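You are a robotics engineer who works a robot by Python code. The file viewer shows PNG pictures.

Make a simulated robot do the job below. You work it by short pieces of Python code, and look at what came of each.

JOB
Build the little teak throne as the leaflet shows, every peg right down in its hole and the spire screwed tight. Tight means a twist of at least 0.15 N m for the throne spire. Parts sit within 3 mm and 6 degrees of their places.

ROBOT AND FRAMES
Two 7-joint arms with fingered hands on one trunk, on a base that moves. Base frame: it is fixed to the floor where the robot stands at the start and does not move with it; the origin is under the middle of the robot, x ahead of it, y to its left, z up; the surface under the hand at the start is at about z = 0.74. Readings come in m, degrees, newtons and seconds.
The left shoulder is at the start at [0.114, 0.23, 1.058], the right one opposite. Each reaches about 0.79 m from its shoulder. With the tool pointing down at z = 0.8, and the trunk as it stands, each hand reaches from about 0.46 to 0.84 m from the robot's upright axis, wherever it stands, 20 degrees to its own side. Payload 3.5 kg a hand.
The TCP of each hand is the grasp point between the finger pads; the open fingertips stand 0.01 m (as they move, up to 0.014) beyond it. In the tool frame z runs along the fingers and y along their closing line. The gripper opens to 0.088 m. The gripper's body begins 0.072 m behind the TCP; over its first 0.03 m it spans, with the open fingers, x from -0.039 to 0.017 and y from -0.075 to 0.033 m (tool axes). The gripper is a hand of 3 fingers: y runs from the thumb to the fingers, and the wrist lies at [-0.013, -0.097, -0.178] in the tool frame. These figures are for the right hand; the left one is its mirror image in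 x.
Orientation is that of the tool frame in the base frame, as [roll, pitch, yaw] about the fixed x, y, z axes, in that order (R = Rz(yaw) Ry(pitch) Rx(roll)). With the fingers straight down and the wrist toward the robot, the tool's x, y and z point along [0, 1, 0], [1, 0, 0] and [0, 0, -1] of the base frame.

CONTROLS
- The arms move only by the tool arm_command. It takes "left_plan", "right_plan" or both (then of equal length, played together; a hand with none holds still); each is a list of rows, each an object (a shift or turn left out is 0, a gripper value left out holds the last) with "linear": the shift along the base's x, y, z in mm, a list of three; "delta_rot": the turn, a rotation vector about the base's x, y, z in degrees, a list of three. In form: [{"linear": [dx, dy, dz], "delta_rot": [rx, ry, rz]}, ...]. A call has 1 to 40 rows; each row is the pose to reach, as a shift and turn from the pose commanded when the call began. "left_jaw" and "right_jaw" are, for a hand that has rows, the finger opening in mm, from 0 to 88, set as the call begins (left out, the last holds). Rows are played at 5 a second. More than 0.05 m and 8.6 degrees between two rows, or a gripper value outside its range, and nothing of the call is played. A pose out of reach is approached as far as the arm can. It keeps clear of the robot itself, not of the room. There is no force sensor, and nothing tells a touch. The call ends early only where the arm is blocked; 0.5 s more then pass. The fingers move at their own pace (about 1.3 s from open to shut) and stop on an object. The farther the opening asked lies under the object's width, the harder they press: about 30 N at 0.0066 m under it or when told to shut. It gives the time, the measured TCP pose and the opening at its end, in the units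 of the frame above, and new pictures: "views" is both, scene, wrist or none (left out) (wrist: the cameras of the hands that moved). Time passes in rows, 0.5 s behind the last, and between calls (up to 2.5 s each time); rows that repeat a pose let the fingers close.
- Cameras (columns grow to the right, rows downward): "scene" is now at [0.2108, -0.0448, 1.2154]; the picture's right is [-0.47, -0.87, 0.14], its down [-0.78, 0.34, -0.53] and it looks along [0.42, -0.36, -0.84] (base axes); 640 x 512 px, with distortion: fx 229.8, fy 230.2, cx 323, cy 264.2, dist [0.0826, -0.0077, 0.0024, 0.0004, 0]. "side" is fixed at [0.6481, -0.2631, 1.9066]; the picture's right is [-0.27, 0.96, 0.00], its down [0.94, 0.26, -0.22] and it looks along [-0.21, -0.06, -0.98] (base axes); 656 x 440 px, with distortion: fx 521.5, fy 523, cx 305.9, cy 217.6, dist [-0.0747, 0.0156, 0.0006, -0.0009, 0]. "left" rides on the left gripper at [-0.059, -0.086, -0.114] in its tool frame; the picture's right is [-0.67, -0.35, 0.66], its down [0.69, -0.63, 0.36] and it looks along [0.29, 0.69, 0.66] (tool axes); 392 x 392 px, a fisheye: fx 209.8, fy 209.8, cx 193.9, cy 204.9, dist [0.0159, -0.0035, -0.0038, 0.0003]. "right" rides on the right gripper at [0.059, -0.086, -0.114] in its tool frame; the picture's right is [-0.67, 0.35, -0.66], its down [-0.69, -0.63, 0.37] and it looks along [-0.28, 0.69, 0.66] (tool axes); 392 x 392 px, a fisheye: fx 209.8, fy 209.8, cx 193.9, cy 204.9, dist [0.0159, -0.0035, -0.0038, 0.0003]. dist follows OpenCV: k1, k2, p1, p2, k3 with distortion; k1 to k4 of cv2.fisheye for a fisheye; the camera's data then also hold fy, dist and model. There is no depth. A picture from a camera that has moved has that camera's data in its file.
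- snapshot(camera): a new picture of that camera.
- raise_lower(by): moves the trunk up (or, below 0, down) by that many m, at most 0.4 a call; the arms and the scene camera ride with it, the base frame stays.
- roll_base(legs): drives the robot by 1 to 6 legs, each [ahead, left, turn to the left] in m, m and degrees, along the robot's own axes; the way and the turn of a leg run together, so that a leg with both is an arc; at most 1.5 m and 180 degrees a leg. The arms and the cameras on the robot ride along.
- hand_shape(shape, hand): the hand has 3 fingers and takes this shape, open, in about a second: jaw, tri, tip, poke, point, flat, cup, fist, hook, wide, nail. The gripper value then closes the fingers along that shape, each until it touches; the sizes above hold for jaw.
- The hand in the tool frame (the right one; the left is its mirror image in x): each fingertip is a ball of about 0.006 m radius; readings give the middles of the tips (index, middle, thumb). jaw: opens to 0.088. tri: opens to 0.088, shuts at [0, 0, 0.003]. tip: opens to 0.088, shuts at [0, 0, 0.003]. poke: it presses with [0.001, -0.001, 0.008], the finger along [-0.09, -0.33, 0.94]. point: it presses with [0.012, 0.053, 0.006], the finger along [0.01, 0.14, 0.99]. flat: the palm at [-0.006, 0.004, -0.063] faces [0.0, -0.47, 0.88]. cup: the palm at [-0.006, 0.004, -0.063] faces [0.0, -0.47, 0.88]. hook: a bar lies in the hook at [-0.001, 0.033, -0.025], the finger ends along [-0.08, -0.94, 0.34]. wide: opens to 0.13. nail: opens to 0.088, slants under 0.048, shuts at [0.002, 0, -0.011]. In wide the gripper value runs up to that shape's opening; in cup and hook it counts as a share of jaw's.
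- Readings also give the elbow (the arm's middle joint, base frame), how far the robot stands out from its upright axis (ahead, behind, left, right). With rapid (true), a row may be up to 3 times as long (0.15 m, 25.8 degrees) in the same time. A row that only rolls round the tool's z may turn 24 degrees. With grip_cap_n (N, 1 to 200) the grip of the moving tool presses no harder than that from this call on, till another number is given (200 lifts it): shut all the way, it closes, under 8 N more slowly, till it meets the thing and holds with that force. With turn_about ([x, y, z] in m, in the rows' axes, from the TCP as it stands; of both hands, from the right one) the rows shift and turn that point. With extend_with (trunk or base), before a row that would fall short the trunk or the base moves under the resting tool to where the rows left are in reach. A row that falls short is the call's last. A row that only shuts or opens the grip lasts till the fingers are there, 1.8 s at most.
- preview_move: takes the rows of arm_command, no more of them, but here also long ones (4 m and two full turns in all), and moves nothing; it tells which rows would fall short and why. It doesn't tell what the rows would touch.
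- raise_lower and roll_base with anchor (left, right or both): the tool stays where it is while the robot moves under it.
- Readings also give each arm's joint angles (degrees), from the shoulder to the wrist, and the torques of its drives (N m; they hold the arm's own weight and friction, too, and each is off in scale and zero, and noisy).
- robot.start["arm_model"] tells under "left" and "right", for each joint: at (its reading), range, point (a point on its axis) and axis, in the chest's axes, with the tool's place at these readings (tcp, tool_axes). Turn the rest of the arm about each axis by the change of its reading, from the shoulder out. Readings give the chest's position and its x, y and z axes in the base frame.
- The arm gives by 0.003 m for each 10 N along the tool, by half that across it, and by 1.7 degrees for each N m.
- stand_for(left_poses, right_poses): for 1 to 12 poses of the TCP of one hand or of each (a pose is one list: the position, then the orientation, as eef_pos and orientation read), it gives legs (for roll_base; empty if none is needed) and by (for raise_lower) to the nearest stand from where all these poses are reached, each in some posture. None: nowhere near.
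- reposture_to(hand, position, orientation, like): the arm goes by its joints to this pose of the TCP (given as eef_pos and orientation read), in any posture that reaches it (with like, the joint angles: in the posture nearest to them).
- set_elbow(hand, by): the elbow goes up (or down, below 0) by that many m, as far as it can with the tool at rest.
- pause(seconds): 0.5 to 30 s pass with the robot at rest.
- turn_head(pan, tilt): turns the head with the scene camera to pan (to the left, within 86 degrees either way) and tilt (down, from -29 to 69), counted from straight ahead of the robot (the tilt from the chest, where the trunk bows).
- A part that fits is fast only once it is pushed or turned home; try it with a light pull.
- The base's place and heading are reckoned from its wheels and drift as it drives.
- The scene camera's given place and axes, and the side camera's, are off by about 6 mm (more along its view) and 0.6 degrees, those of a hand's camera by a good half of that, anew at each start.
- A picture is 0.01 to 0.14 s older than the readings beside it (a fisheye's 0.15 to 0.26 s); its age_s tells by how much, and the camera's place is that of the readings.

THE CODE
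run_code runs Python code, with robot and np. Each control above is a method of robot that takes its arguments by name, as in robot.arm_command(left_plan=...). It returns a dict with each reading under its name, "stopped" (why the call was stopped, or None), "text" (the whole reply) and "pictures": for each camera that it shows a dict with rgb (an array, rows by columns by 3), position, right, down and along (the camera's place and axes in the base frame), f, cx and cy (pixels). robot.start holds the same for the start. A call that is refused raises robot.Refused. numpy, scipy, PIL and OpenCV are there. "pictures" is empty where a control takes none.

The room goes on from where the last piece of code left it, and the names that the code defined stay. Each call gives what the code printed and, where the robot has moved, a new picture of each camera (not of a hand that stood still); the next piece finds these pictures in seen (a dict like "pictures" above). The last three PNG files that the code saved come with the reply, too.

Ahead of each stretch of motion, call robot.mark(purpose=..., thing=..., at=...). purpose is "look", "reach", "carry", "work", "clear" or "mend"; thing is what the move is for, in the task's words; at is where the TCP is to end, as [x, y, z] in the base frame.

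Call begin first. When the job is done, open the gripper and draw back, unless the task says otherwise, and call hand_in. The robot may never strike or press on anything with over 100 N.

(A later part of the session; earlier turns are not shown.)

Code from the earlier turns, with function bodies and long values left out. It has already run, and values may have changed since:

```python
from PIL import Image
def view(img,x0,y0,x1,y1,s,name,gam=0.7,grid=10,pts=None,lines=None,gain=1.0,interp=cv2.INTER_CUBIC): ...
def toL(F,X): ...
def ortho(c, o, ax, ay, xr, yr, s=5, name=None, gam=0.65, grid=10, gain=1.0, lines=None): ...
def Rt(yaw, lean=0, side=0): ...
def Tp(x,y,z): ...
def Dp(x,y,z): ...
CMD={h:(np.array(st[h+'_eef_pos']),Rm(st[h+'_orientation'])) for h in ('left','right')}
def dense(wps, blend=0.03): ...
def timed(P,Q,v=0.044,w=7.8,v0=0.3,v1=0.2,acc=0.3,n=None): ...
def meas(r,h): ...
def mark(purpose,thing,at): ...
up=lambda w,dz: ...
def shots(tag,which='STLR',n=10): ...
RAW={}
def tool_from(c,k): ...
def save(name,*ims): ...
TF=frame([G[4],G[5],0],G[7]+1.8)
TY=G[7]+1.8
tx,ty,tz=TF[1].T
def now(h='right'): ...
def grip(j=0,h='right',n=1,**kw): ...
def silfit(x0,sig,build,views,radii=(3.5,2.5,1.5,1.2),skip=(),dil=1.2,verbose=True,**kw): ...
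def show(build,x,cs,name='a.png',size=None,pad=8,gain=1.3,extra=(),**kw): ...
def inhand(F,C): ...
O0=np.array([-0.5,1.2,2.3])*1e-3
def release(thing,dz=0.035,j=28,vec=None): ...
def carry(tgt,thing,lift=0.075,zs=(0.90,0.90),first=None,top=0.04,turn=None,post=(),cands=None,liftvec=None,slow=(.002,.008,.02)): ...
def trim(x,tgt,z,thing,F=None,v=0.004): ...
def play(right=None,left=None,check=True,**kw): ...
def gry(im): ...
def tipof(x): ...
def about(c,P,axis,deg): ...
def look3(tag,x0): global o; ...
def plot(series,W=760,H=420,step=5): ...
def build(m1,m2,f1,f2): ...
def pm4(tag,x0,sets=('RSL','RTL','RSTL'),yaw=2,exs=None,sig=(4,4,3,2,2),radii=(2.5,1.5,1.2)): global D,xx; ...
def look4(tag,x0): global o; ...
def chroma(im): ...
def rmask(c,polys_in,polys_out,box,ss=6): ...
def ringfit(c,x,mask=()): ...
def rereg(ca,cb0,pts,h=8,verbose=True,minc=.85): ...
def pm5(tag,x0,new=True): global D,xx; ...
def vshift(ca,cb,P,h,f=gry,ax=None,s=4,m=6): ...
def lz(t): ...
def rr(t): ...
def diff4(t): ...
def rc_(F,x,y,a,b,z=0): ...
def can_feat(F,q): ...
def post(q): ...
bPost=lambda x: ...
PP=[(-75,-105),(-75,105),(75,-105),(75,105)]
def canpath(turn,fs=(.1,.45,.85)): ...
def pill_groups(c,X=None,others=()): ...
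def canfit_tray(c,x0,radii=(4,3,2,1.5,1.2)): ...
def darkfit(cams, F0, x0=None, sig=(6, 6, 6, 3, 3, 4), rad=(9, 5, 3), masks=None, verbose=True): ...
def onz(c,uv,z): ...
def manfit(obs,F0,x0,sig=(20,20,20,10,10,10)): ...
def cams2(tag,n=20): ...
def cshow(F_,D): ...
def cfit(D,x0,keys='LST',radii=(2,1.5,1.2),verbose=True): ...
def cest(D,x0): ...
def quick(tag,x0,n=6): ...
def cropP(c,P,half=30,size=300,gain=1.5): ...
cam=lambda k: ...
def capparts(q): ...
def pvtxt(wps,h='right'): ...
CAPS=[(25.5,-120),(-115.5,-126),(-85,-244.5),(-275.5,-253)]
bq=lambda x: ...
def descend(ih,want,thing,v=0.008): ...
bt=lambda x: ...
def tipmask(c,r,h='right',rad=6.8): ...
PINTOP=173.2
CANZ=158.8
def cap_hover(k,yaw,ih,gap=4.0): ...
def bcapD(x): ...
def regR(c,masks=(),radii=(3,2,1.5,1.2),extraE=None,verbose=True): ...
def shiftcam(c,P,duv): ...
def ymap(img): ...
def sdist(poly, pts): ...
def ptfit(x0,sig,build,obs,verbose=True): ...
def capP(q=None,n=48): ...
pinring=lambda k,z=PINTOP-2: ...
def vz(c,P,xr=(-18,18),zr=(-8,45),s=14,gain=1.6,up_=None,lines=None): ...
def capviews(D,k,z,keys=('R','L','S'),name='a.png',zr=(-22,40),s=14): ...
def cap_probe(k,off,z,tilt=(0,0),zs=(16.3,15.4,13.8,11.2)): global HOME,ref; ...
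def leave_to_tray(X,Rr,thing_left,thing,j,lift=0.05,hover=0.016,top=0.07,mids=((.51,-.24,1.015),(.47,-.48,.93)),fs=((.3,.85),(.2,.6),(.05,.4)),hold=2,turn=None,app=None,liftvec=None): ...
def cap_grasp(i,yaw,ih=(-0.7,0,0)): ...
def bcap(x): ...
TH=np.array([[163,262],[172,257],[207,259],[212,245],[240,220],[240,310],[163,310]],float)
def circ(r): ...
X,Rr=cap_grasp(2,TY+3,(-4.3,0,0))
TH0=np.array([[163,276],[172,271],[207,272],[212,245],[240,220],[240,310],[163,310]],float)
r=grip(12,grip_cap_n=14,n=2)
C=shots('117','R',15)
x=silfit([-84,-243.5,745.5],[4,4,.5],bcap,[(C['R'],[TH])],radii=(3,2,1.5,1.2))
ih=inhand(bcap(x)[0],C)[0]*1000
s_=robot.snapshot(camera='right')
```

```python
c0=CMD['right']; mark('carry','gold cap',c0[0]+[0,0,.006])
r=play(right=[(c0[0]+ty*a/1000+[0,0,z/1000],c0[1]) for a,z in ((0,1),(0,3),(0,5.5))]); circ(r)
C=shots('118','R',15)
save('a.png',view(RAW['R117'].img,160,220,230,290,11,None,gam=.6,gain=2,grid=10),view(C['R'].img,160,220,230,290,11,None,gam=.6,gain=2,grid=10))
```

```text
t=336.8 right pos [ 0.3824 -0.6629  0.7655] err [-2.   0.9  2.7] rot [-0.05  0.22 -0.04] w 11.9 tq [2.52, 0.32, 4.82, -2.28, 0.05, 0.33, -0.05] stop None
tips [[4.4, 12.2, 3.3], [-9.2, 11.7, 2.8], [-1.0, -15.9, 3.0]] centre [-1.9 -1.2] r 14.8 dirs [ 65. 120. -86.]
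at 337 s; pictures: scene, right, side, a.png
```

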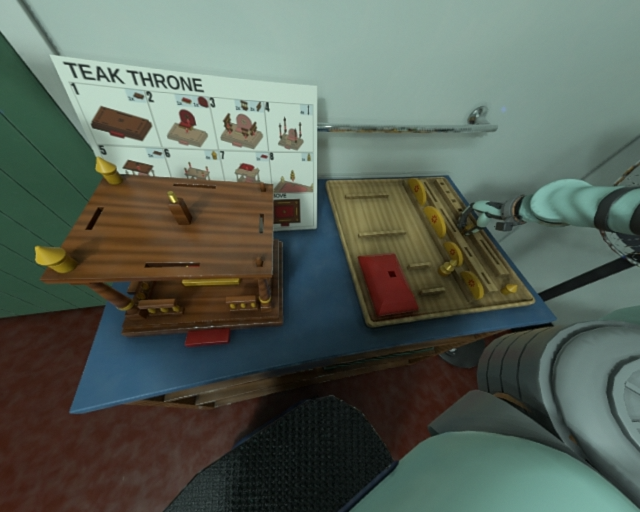

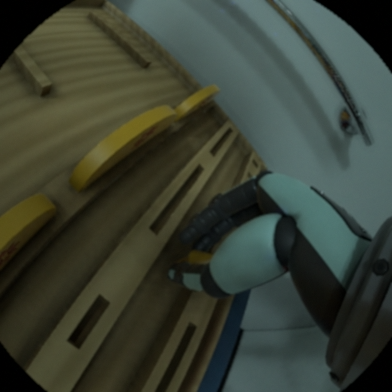

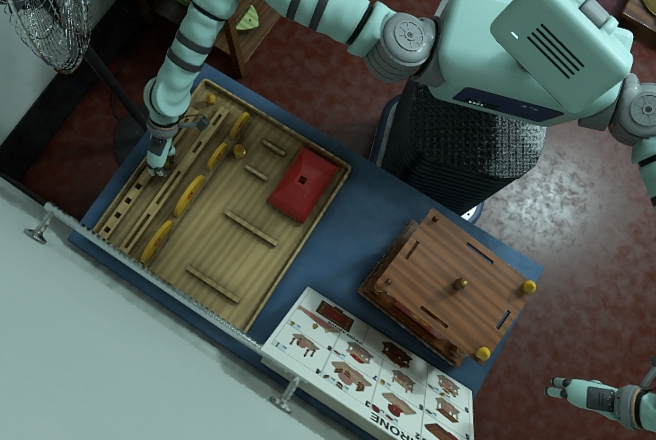

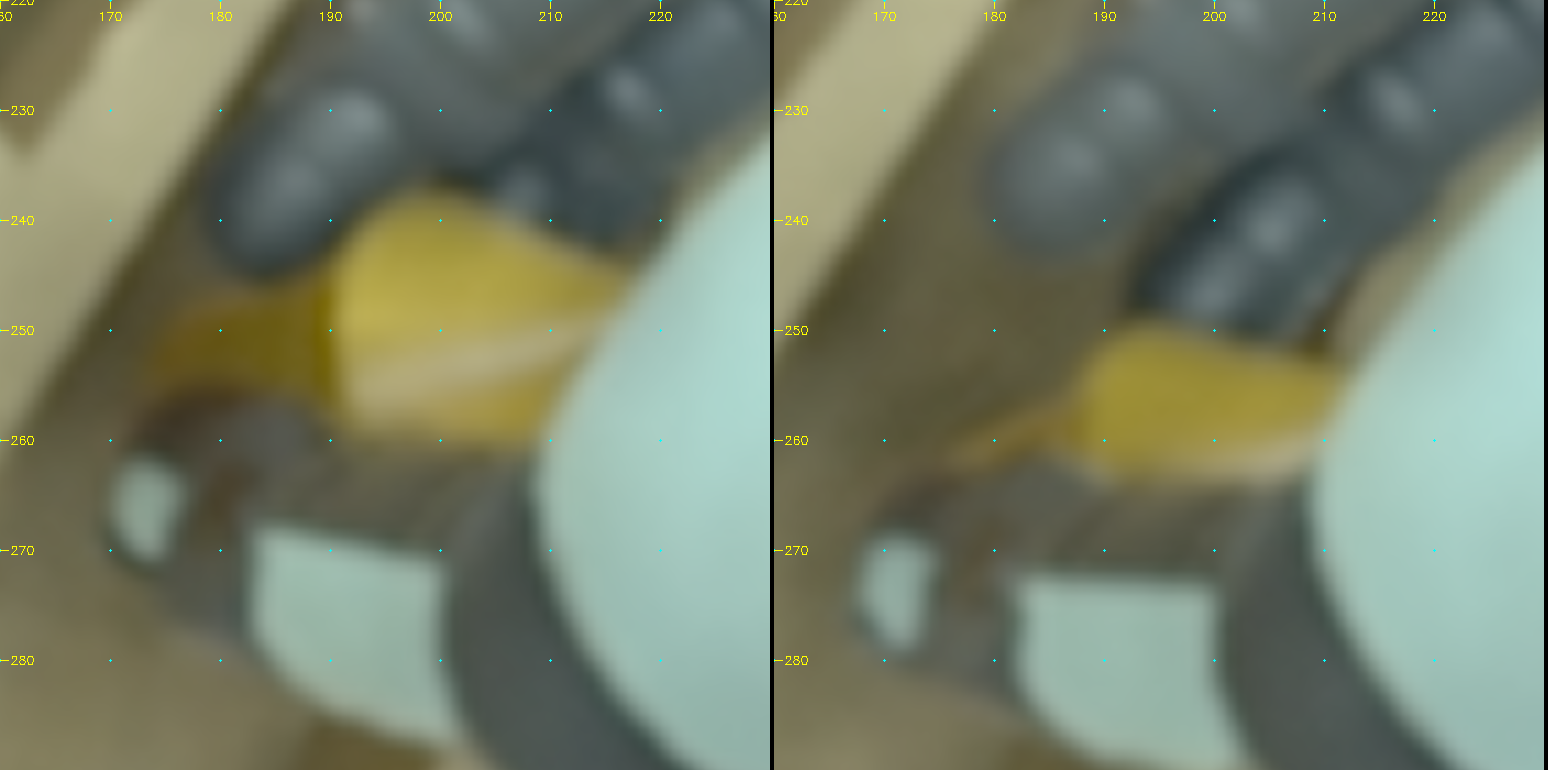

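```python
c0=CMD['right']; w=(c0[0]+[0,0,.036]-ty*.005,c0[1]); mark('mend','gold cap',w[0])
r=play(right=[c0]*2+timed(*dense([c0,up(c0,.022),w],.008),v=.02,v0=.5,v1=.4),rj=38)
C=shots('119','RS',15)
x=silfit([-85,-248.5,745.5],[5,5,.5],bcap,[(C['R'],[])],radii=(4,3,2,1.5,1.2))
show(bcap,x,[C['R']],size=800,gain=2,pad=30)
```

```text
t=339.6 right pos [ 0.3795 -0.6669  0.8013] err [-3.4  1.7  2.5] rot [ 0.05  0.19 -0.04] w 36.2 tq [1.24, 1.11, 5.32, -2.05, -0.01, 0.33, 0.04] stop None
fit [ -88.18 -249.68  745.45]
at 340 s; pictures: scene, right, side, a.png
```

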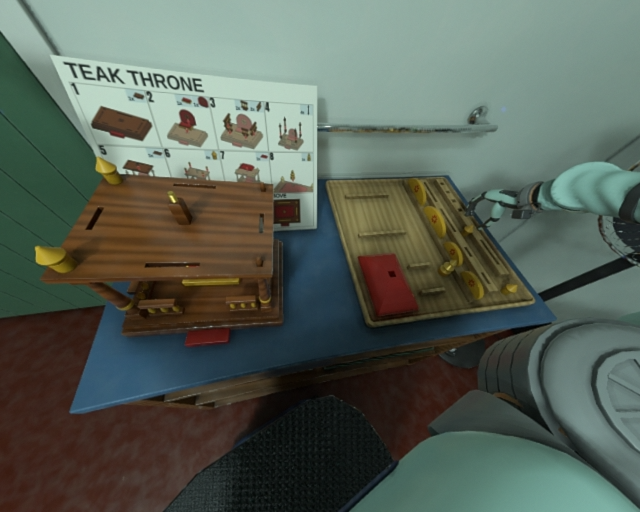

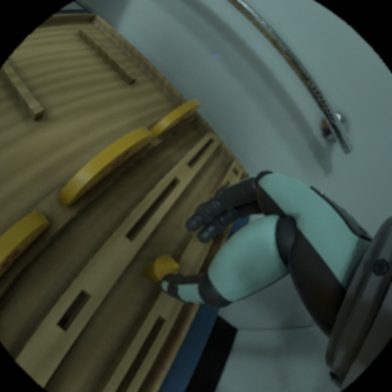

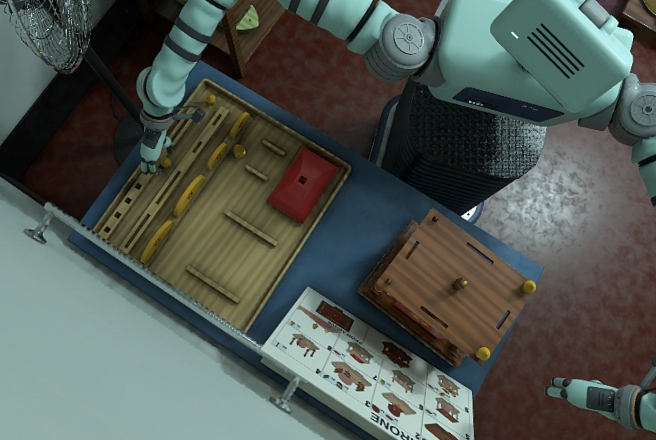

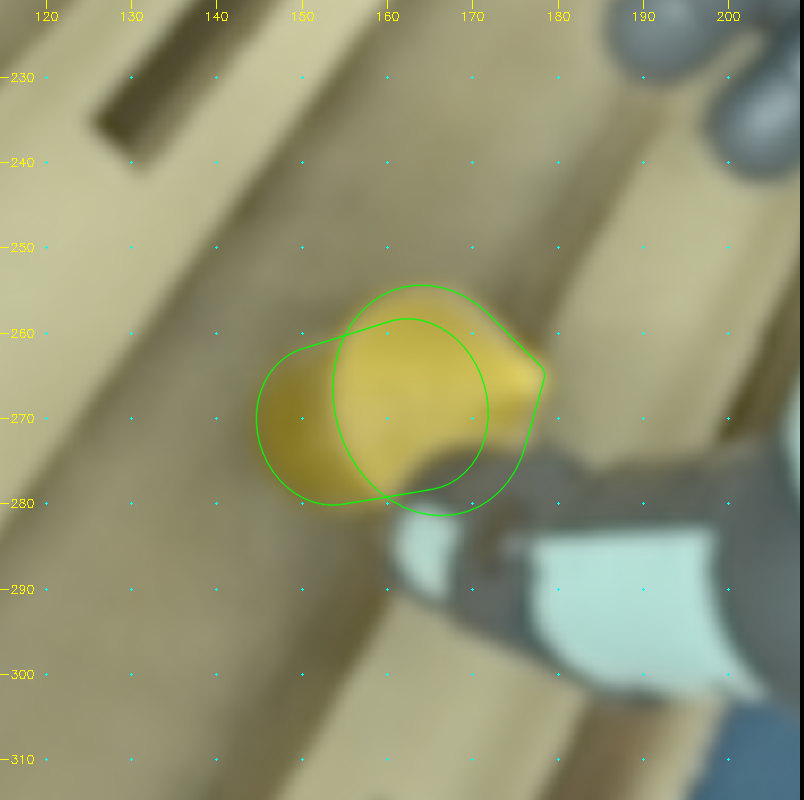

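```python
r=robot.hand_shape(shape='tip',hand='right'); LAST=r
print((np.array(r['right_fingertips'])*1000).round(1).tolist(),r['right_gripper_width'],r['right_eef_pos'])
C=shots('120','RS',10)
save('a.png',view(C['R'].img,130,160,290,320,5,None,gam=.6,gain=1.8),view(C['S'].img,450,175,530,255,10,None,gam=.6,gain=1.5))
```

```text
[[0.0, 47.4, 3.9], [-8.0, -3.2, -36.1], [0.2, -49.8, 1.0]] 0.0835 [0.3794, -0.6669, 0.8012]
at 341 s; pictures: scene, right, side, a.png
```

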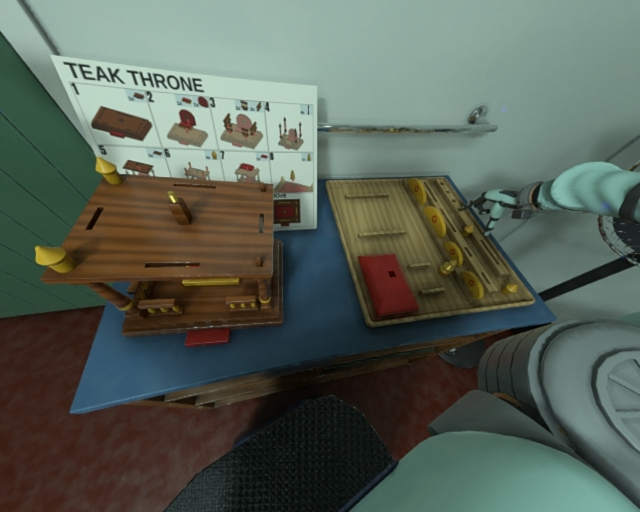

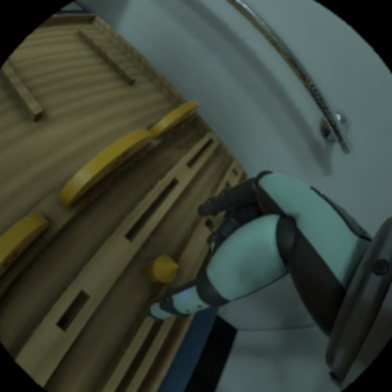

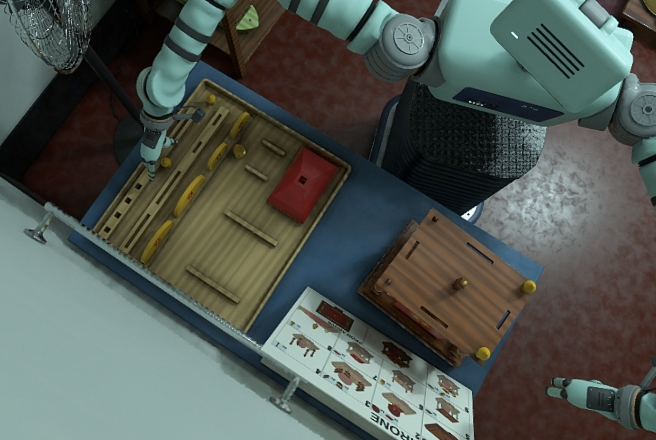

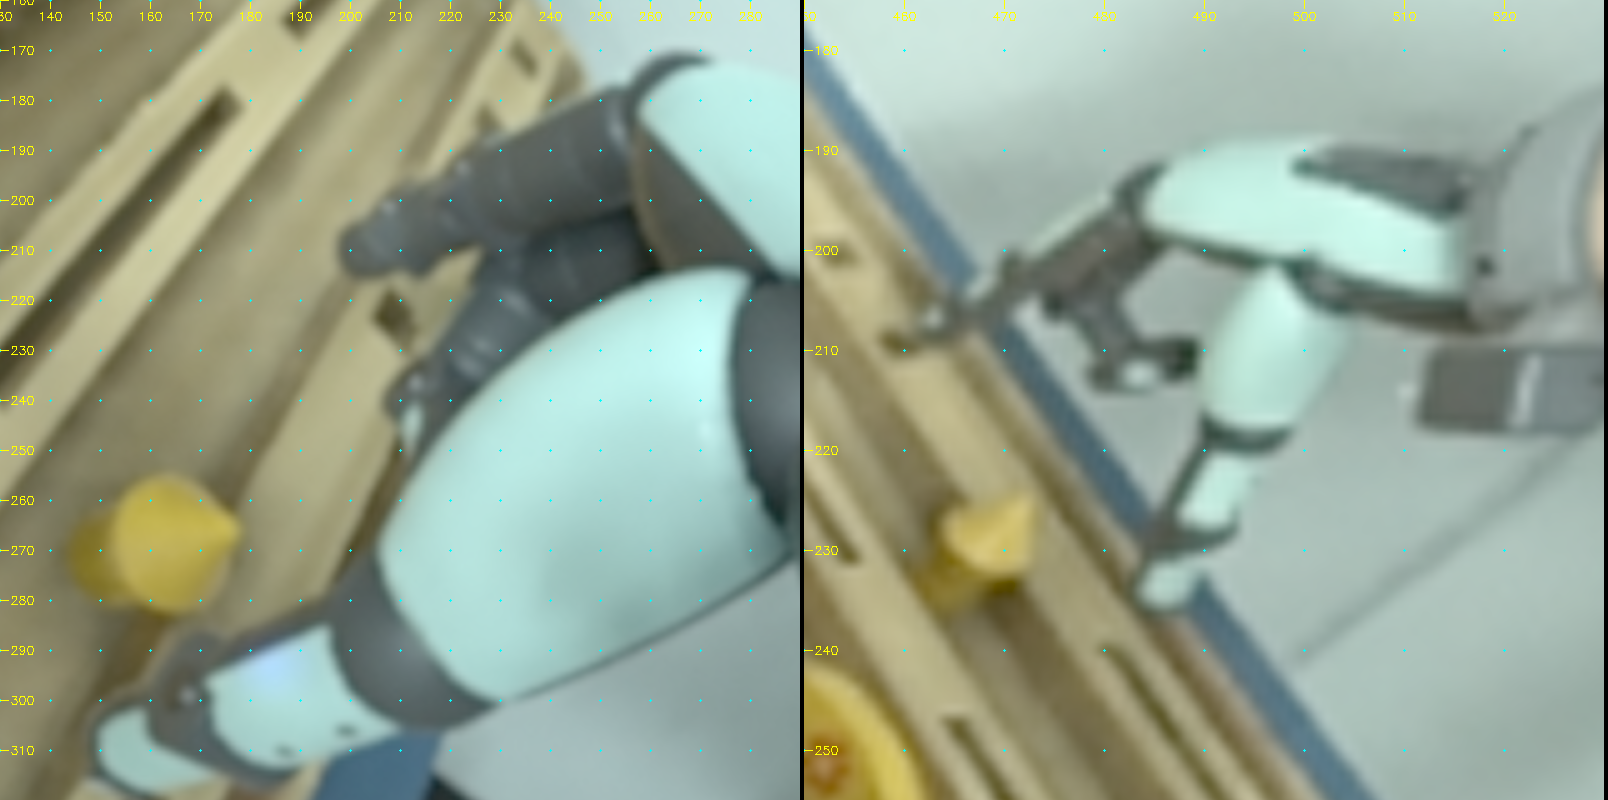

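```python
C=shots('120','RS',25)
p,Rr=tool_from(C['R'].nom,'R')
coneL=[np.array([[-8.7,-13.4],[-8.7,3.6],[-11.4,7.4],[-1,24],[1,24],[11.4,7.4],[8.7,3.6],[8.7,-13.4],[-8.7,-13.4]])]
tips=np.array(LAST['right_fingertips'])
ims=[]
for k in 'SR':
    d=Rr.T@(p-C[k].p); print(k,(d/np.linalg.norm(d)).round(2),C[k].proj(p+tips@Rr.T).round(1))
    ims.append(ortho(C[k],p+Rr[:,0]*-0.009,Rr[:,1],-Rr[:,2],(-60,65),(-20,80),s=6,gain=1.7,lines=coneL))
save('a.png',*ims)
```

```text
S [-0.73  0.42  0.54] [[462.8 207.8]
 [486.9 209.8]
 [484.3 233.6]]
R [-0.41  0.52  0.75] [[205.  210.2]
 [233.4 251.6]
 [154.7 316.1]]
at 341 s; pictures: a.png
```

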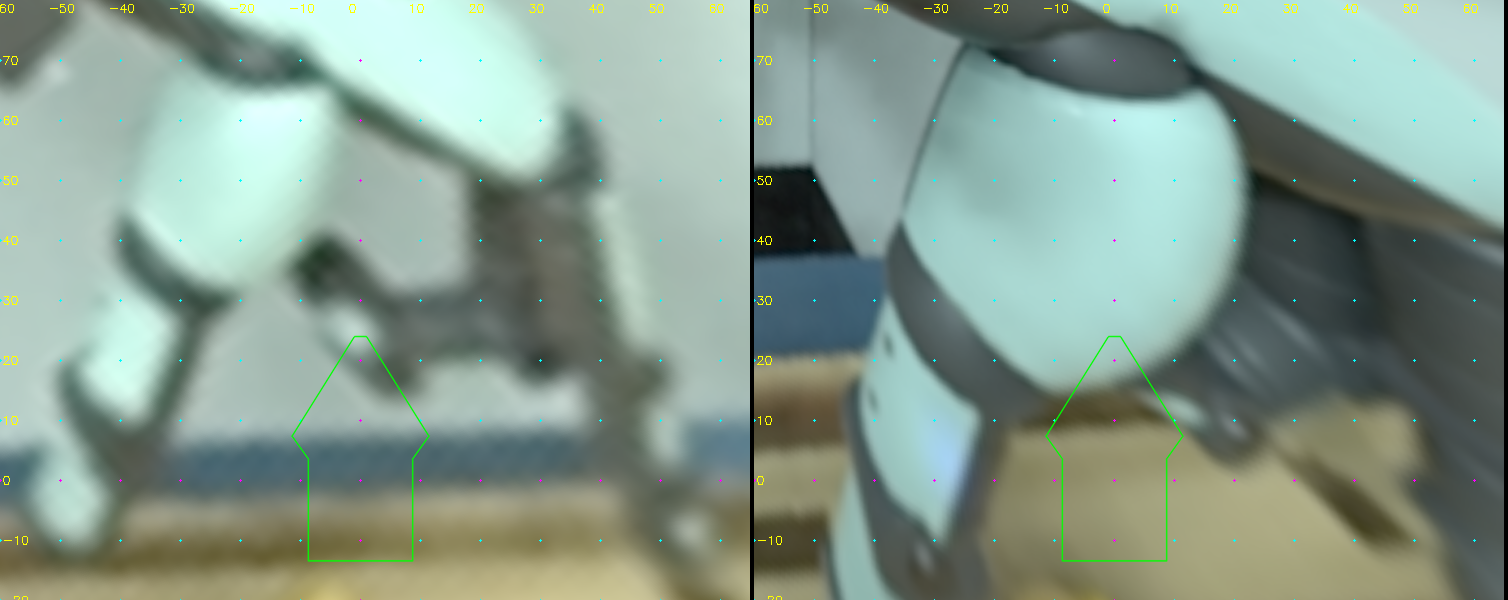

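```python
PINCH=11.3
def pinch_pose(Pbase,yaw,side=5,off=(0,0)):
    Rr=Rt(yaw,0,side); return Pbase+[0,0,PINCH/1000]-Rr@np.array([off[0],off[1],3.0])/1000,Rr
X,Rr=pinch_pose(Tp(-88.0,-249.6,745.5),TY,5,(-0.3,-0.5))
print(pvtxt([(X-O0,Rr),(X+[0,0,.17],Rr),(np.array([.42,-.47,.94]),Rr),(np.array([.48,-.27,1.0]),Rt(0,0,5)),(Dp(75,-105,171),Rt(10,0,5))]))
w=(X-np.array([-0.5,1.5,1.8])/1000+[0,0,.015],Rr); mark('mend','gold cap',X+[0,0,.015])
c0=CMD['right']
r=play(right=timed(*dense([c0,(w[0]+[0,0,.02],Rr),w],.008),v=.007,v0=.4,v1=.15,n=6),rj=31)
print((np.array(r['right_fingertips'])*1000).round(1).tolist())
C=shots('121','R',15)
x=silfit([-88.2,-249.7,745.5],[4,4,.5],bcap,[(C['R'],[TH0])],radii=(3,2,1.5,1.2))
ihp=inhand((bcap(x)[0][0]+[0,0,PINCH/1000],np.eye(3)),C)[0]*1000; print(ihp.round(1),(toL(TF,now()[0])*1000).round(1))
show(bcap,x,[C['R']],size=700,gain=2,pad=25); a=np.array(Image.open('a.png'))
save('a.png',a,ortho(C['R'],Tp(0,0,762.7),tx,ty,(-150,-30),(-290,-195),s=7,gain=2))
```

```text
every row is in reach
t=342.4 right pos [ 0.3779 -0.6695  0.7779] err [-0.7  2.9  4.9] rot [-0.25 -0.13 -0.16] w 30.9 tq [1.38, -0.84, 5.12, -1.8, -0.03, 0.37, 0.01] stop None
[[-0.6, 20.6, 2.7], [-7.9, -3.3, -38.9], [0.6, -21.0, 2.1]]
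fit [ -90.74 -248.71  745.19]
[-3.  -2.5 18.9] [ -88.3 -247.3  775.6]
at 342 s; pictures: scene, right, side, a.png
```

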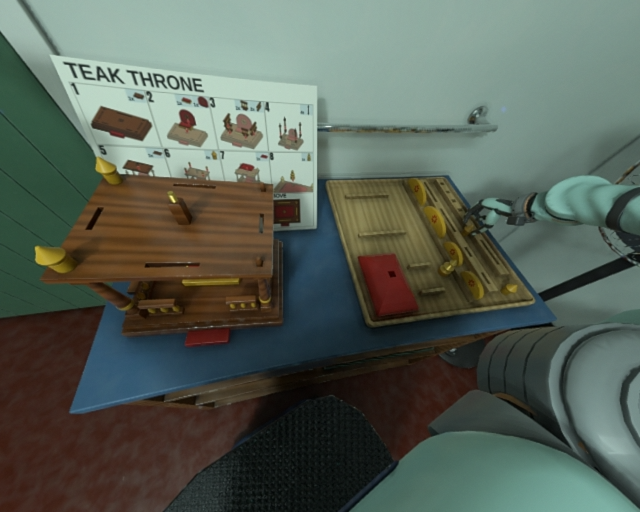

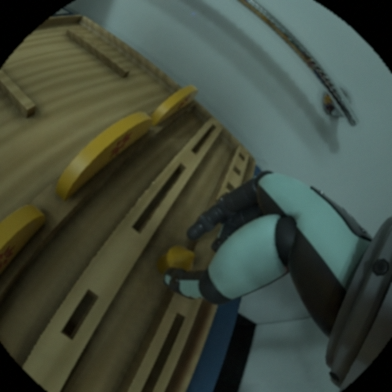

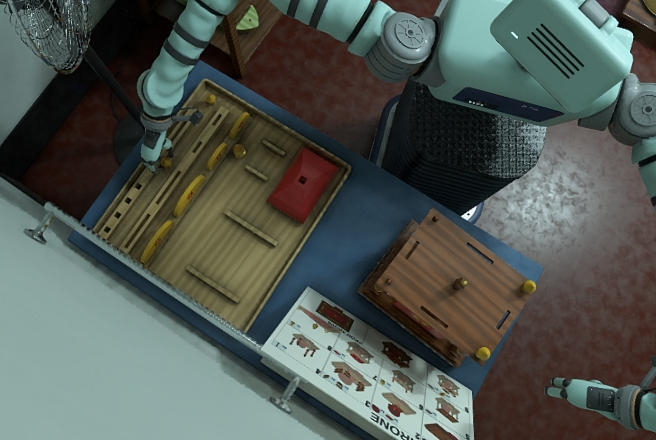

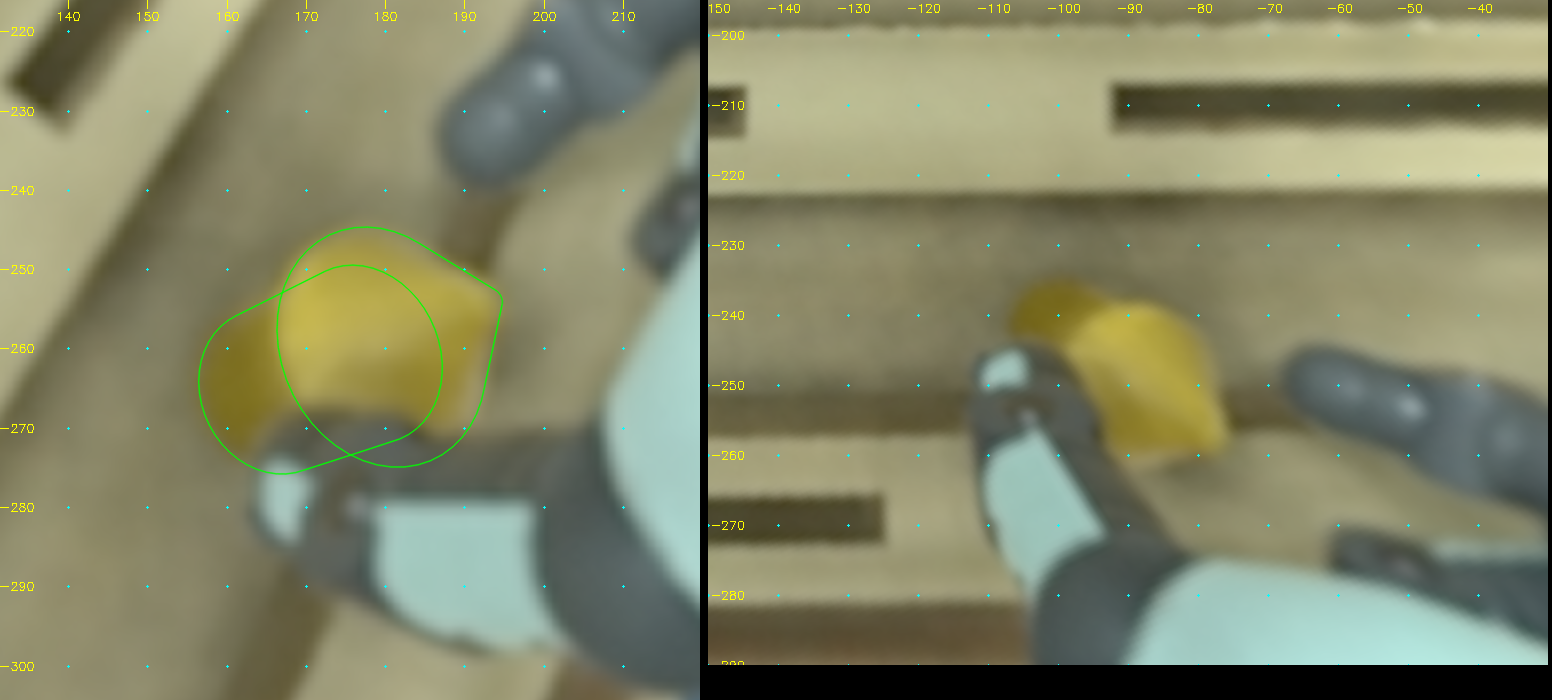

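```python
descend((-3.0,-2.3,18.8),(-0.4,-0.3,3.0),'gold cap',v=.006)
C=shots('122','R',10)
x=silfit([-90.7,-248.7,745.4],[3,3,.5],bcap,[(C['R'],[TH0-[0,5]])],radii=(3,2,1.5,1.2))
ihp=inhand((bcap(x)[0][0]+[0,0,PINCH/1000],np.eye(3)),C)[0]*1000; print(ihp.round(1),(toL(TF,now()[0])*1000).round(1),(np.array(LAST['right_fingertips'])*1000).round(1).tolist())
show(bcap,x,[C['R']],size=700,gain=2,pad=25)
```

```text
t=344.1 right pos [ 0.3764 -0.6716  0.7577] err [0.1 1.3 0.7] rot [-0.35 -0.1  -0.16] w 31.4 tq [1.37, -2.52, 5.0, -1.9, -0.03, 0.33, 0.02] stop None
fit [ -90.29 -249.33  745.61]
[-0.5 -0.4  0.8] [ -89.9 -248.9  757.8] [[-0.6, 20.6, 2.7], [-7.9, -3.3, -38.9], [0.6, -21.0, 2.1]]
at 344 s; pictures: scene, right, side, a.png
```

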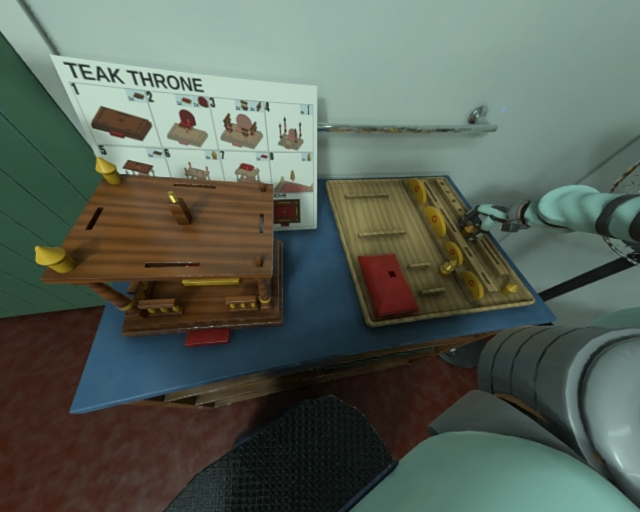

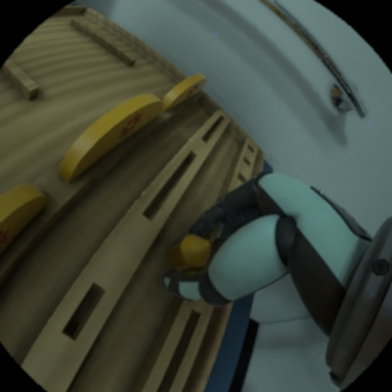

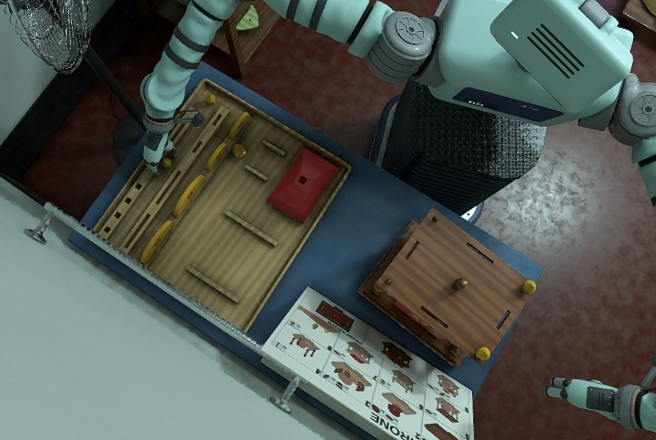

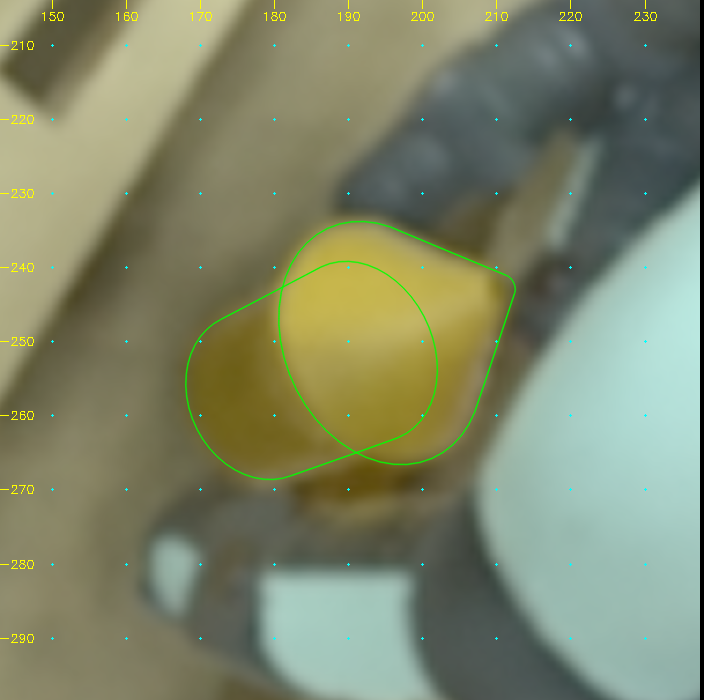

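```python
c0=CMD['right']; mark('reach','gold cap',meas(LAST,'right')[0])
r=play(right=[up(c0,.0015)]*4,rj=0,grip_cap_n=7); print((np.array(r['right_fingertips'])*1000).round(1).tolist())
Ca=shots('123','R',10)
x=silfit([-90.3,-249.3,745.5],[3,3,.5],bcap,[(Ca['R'],[TH])],radii=(3,2,1.5,1.2))
print((inhand((bcap(x)[0][0]+[0,0,PINCH/1000],np.eye(3)),Ca)[0]*1000).round(1))
show(bcap,x,[Ca['R']],size=700,gain=2,pad=25)
```

```text
t=345.4 right pos [ 0.376  -0.6725  0.7594] err [-0.3  0.4  0.9] rot [-0.35 -0.1  -0.16] w 13.5 tq [2.24, -1.97, 4.7, -1.8, 0.02, 0.33, -0.03] stop None
[[0.3, 10.8, 3.5], [-7.6, -2.4, -40.5], [0.3, -13.9, 1.8]]
fit [ -91.27 -249.45  745.66]
[ 0.1 -0.3  2. ]
at 345 s; pictures: scene, right, side, a.png
```

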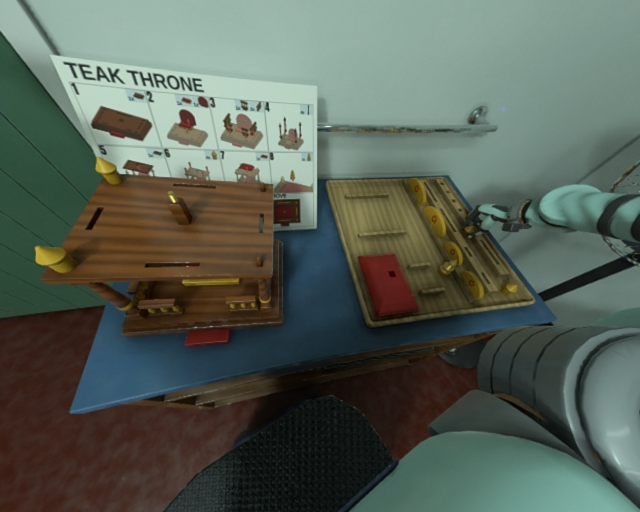

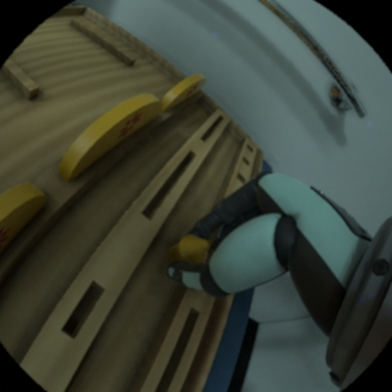

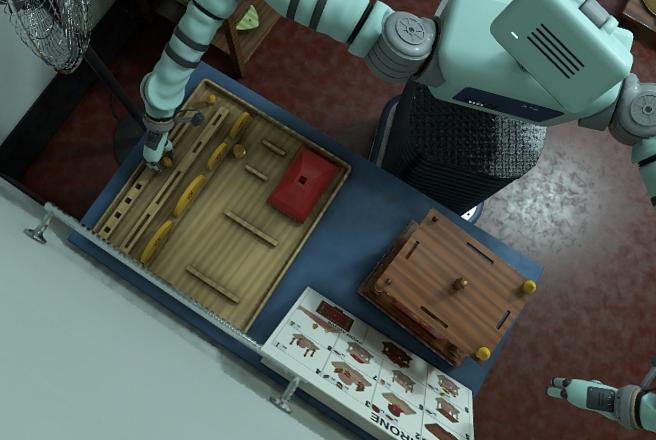

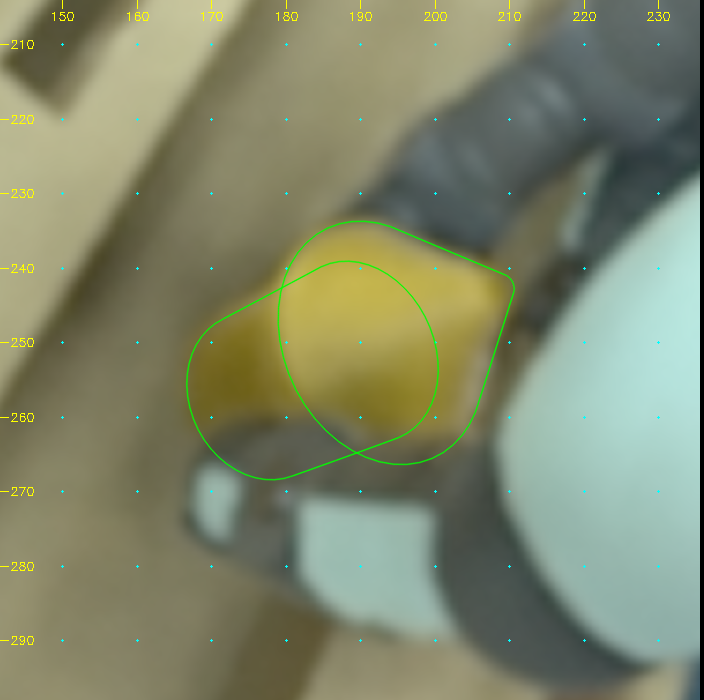

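```python
c0=CMD['right']; mark('carry','gold cap',c0[0]+[0,0,.012])
r=play(right=[(c0[0]+ty*a/1000+[0,0,z/1000],c0[1]) for a,z in ((.3,2),(1.5,6),(3,11))]); print((np.array(r['right_fingertips'])*1000).round(1).tolist())
C=shots('124','R',12)
save('a.png',view(RAW['R123'].img,160,220,230,290,11,None,gam=.6,gain=2,grid=10),view(C['R'].img,160,220,230,290,11,None,gam=.6,gain=2,grid=10))
```

```text
t=346.4 right pos [ 0.3761 -0.6689  0.7722] err [-1.1  1.1  2.7] rot [-0.35 -0.1  -0.16] w 12.9 tq [1.99, -0.53, 4.8, -2.23, 0.08, 0.29, -0.03] stop None
[[1.4, 11.0, 3.9], [-7.6, -2.4, -48.0], [-0.6, -12.6, 2.3]]
at 346 s; pictures: scene, right, side, a.png
```

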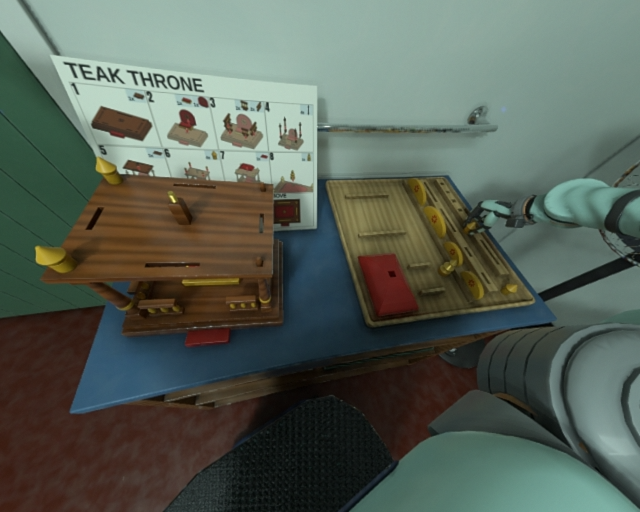

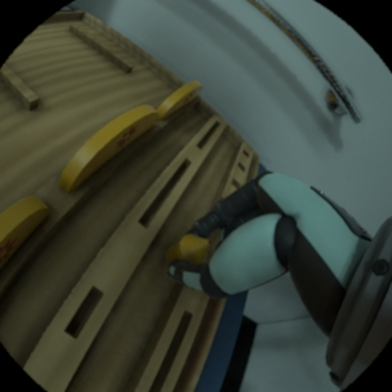

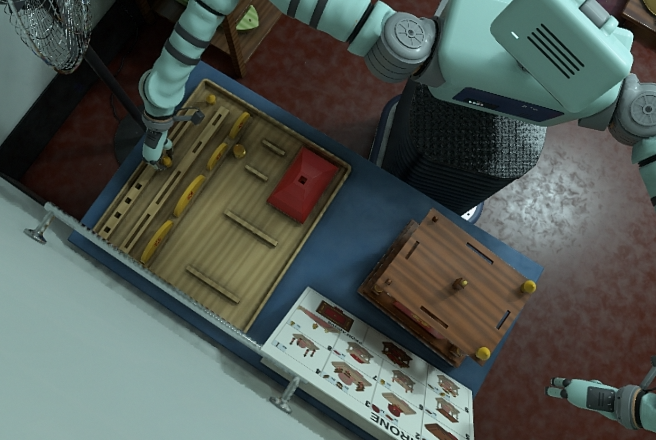

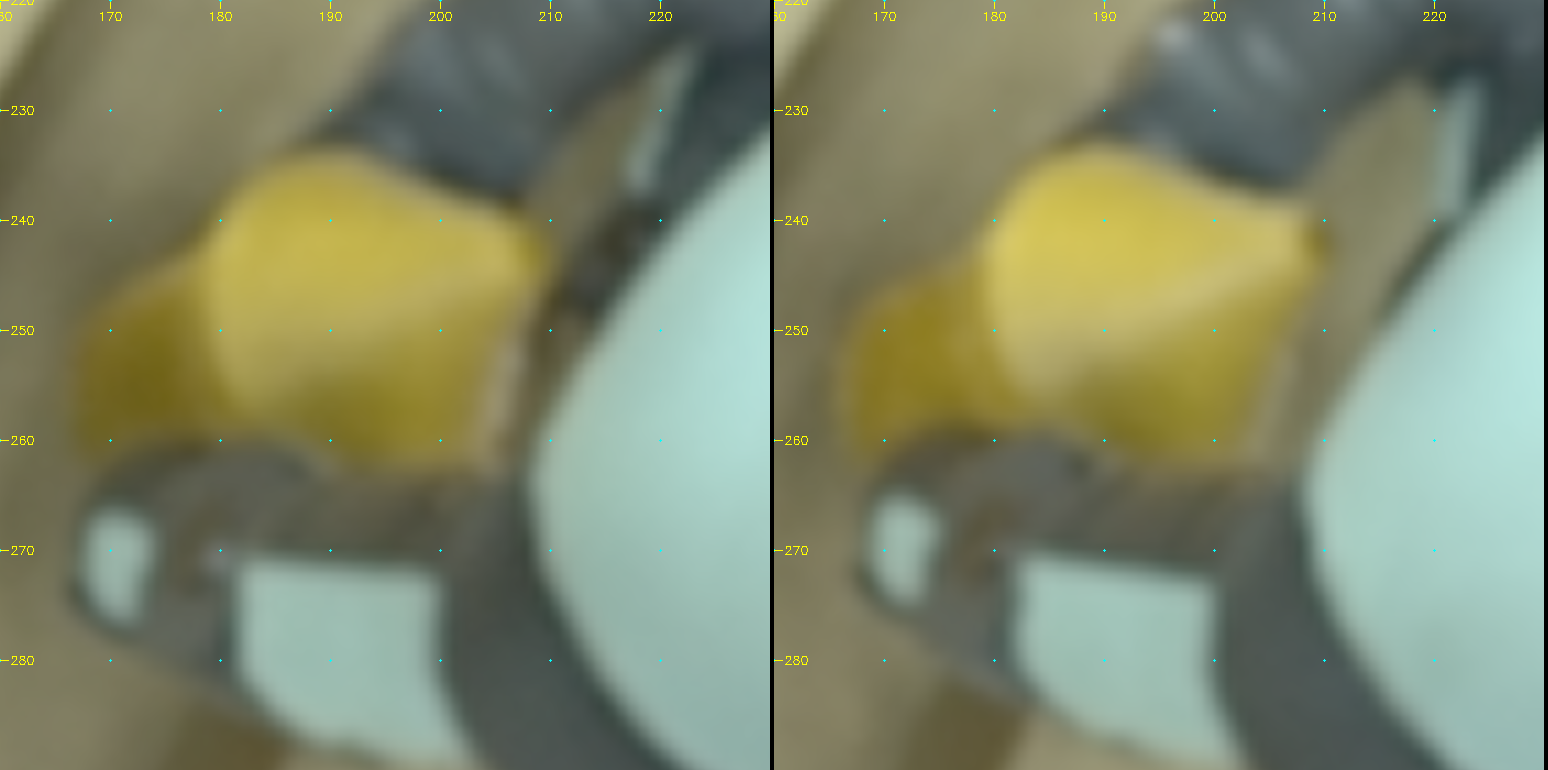

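```python
def pinch_hover(k,yaw,side,ihp,gap=3.5):
    Rr=Rt(yaw,0,side); return (Dp(PP[k][0],PP[k][1],PINTOP+gap+PINCH)-Rr@np.array(ihp)/1000-O0,Rr)
tgt=pinch_hover(2,11,5,(0.2,0.2,2.2),gap=4)
r=carry(tgt,'gold cap',lift=0.08,zs=(0.93,1.0),top=0.035,cands=[((.43,-.50),(.49,-.28),.3,.8)],slow=(.012,))
D=cams2('125',14); capviews(D,2,177)
```

```text
t=351.5 right pos [ 0.5265 -0.1362  0.9683] err [-0.4  2.  -0.6] rot [ 0.29  0.06 -0.3 ] w 11.4 tq [10.42, 3.54, 5.87, -1.51, -0.34, 0.16, -0.02] stop None
20 [103.3, 74.8, -63.1, 122.8, 102.5, -88.8, 93.1] [[0.5, 10.9, 3.0], [-7.2, -1.8, -48.5], [1.3, -12.9, 1.5]]
L 14 [-0.35 -0.19 -0.33 -0.21 -0.07 -0.12] 0.05
S 9 [-0.1   0.14  0.2   0.01 -0.    0.06] 0.08
elev 54.2 dist 0.157 right(dais) [ 0. -1.  0.]
elev 16.6 dist 0.433 right(dais) [-0.95 -0.32  0.  ]
elev 38.5 dist 0.417 right(dais) [ 0.1 -1.   0. ]
at 352 s; pictures: scene, right, side, a.png
```

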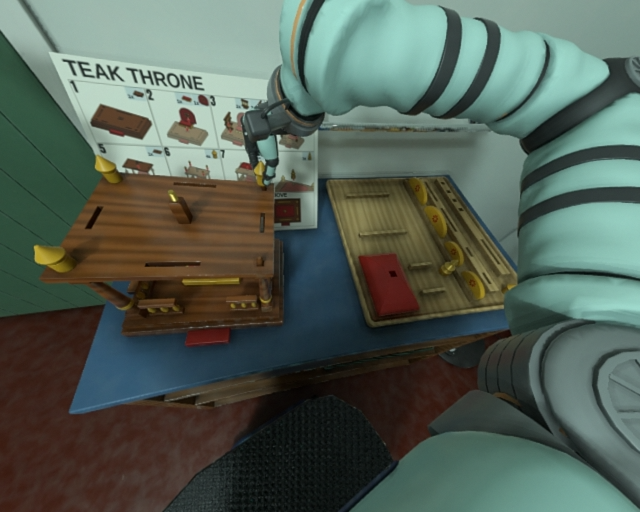

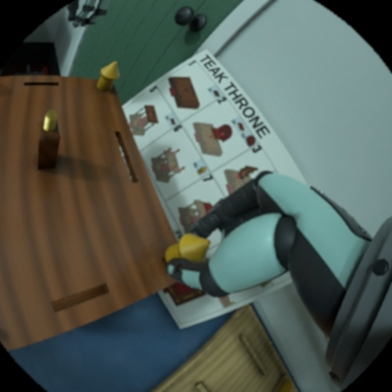

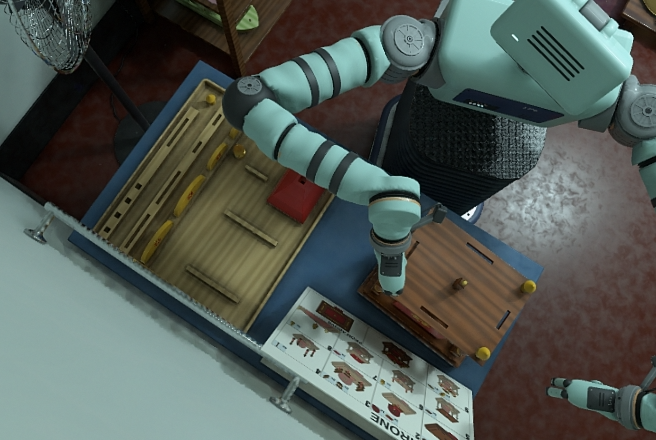

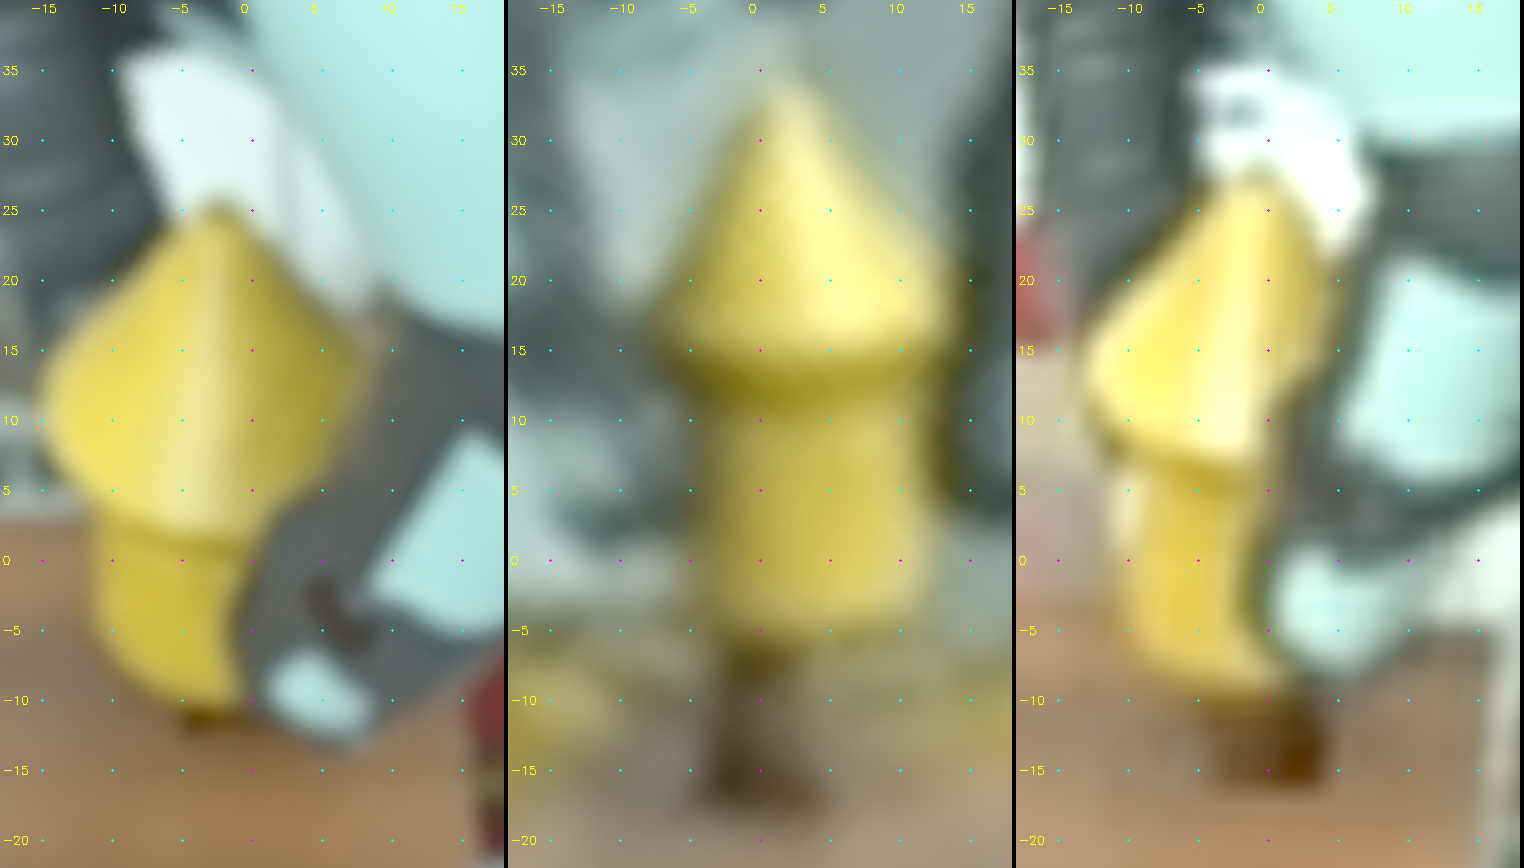

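```python
xe=np.array([75-4.3,-105+1.6,173.8,0.7,2.0,0])
r=trim(xe,[75,-105,PINTOP,0,0,0],2.2,'gold cap')
D=cams2('126',14); capviews(D,2,175)
```

```text
t=352.6 right pos [ 0.53   -0.1401  0.9726] err [0.1 0.9 1.9] rot [ 0.24 -0.19 -0.21] w 11.4 tq [11.26, 3.62, 5.52, -1.34, -0.41, 0.08, 0.03] stop None
L 14 [-0.77 -0.35 -0.45 -0.22 -0.13 -0.09] 0.06
S 10 [-0.25  0.25  0.1  -0.01 -0.02  0.06] 0.08
elev 54.2 dist 0.157 right(dais) [ 0.02 -1.    0.  ]
elev 16.9 dist 0.433 right(dais) [-0.95 -0.32  0.  ]
elev 38.7 dist 0.419 right(dais) [ 0.1 -1.   0. ]
at 353 s; pictures: scene, right, side, a.png
```

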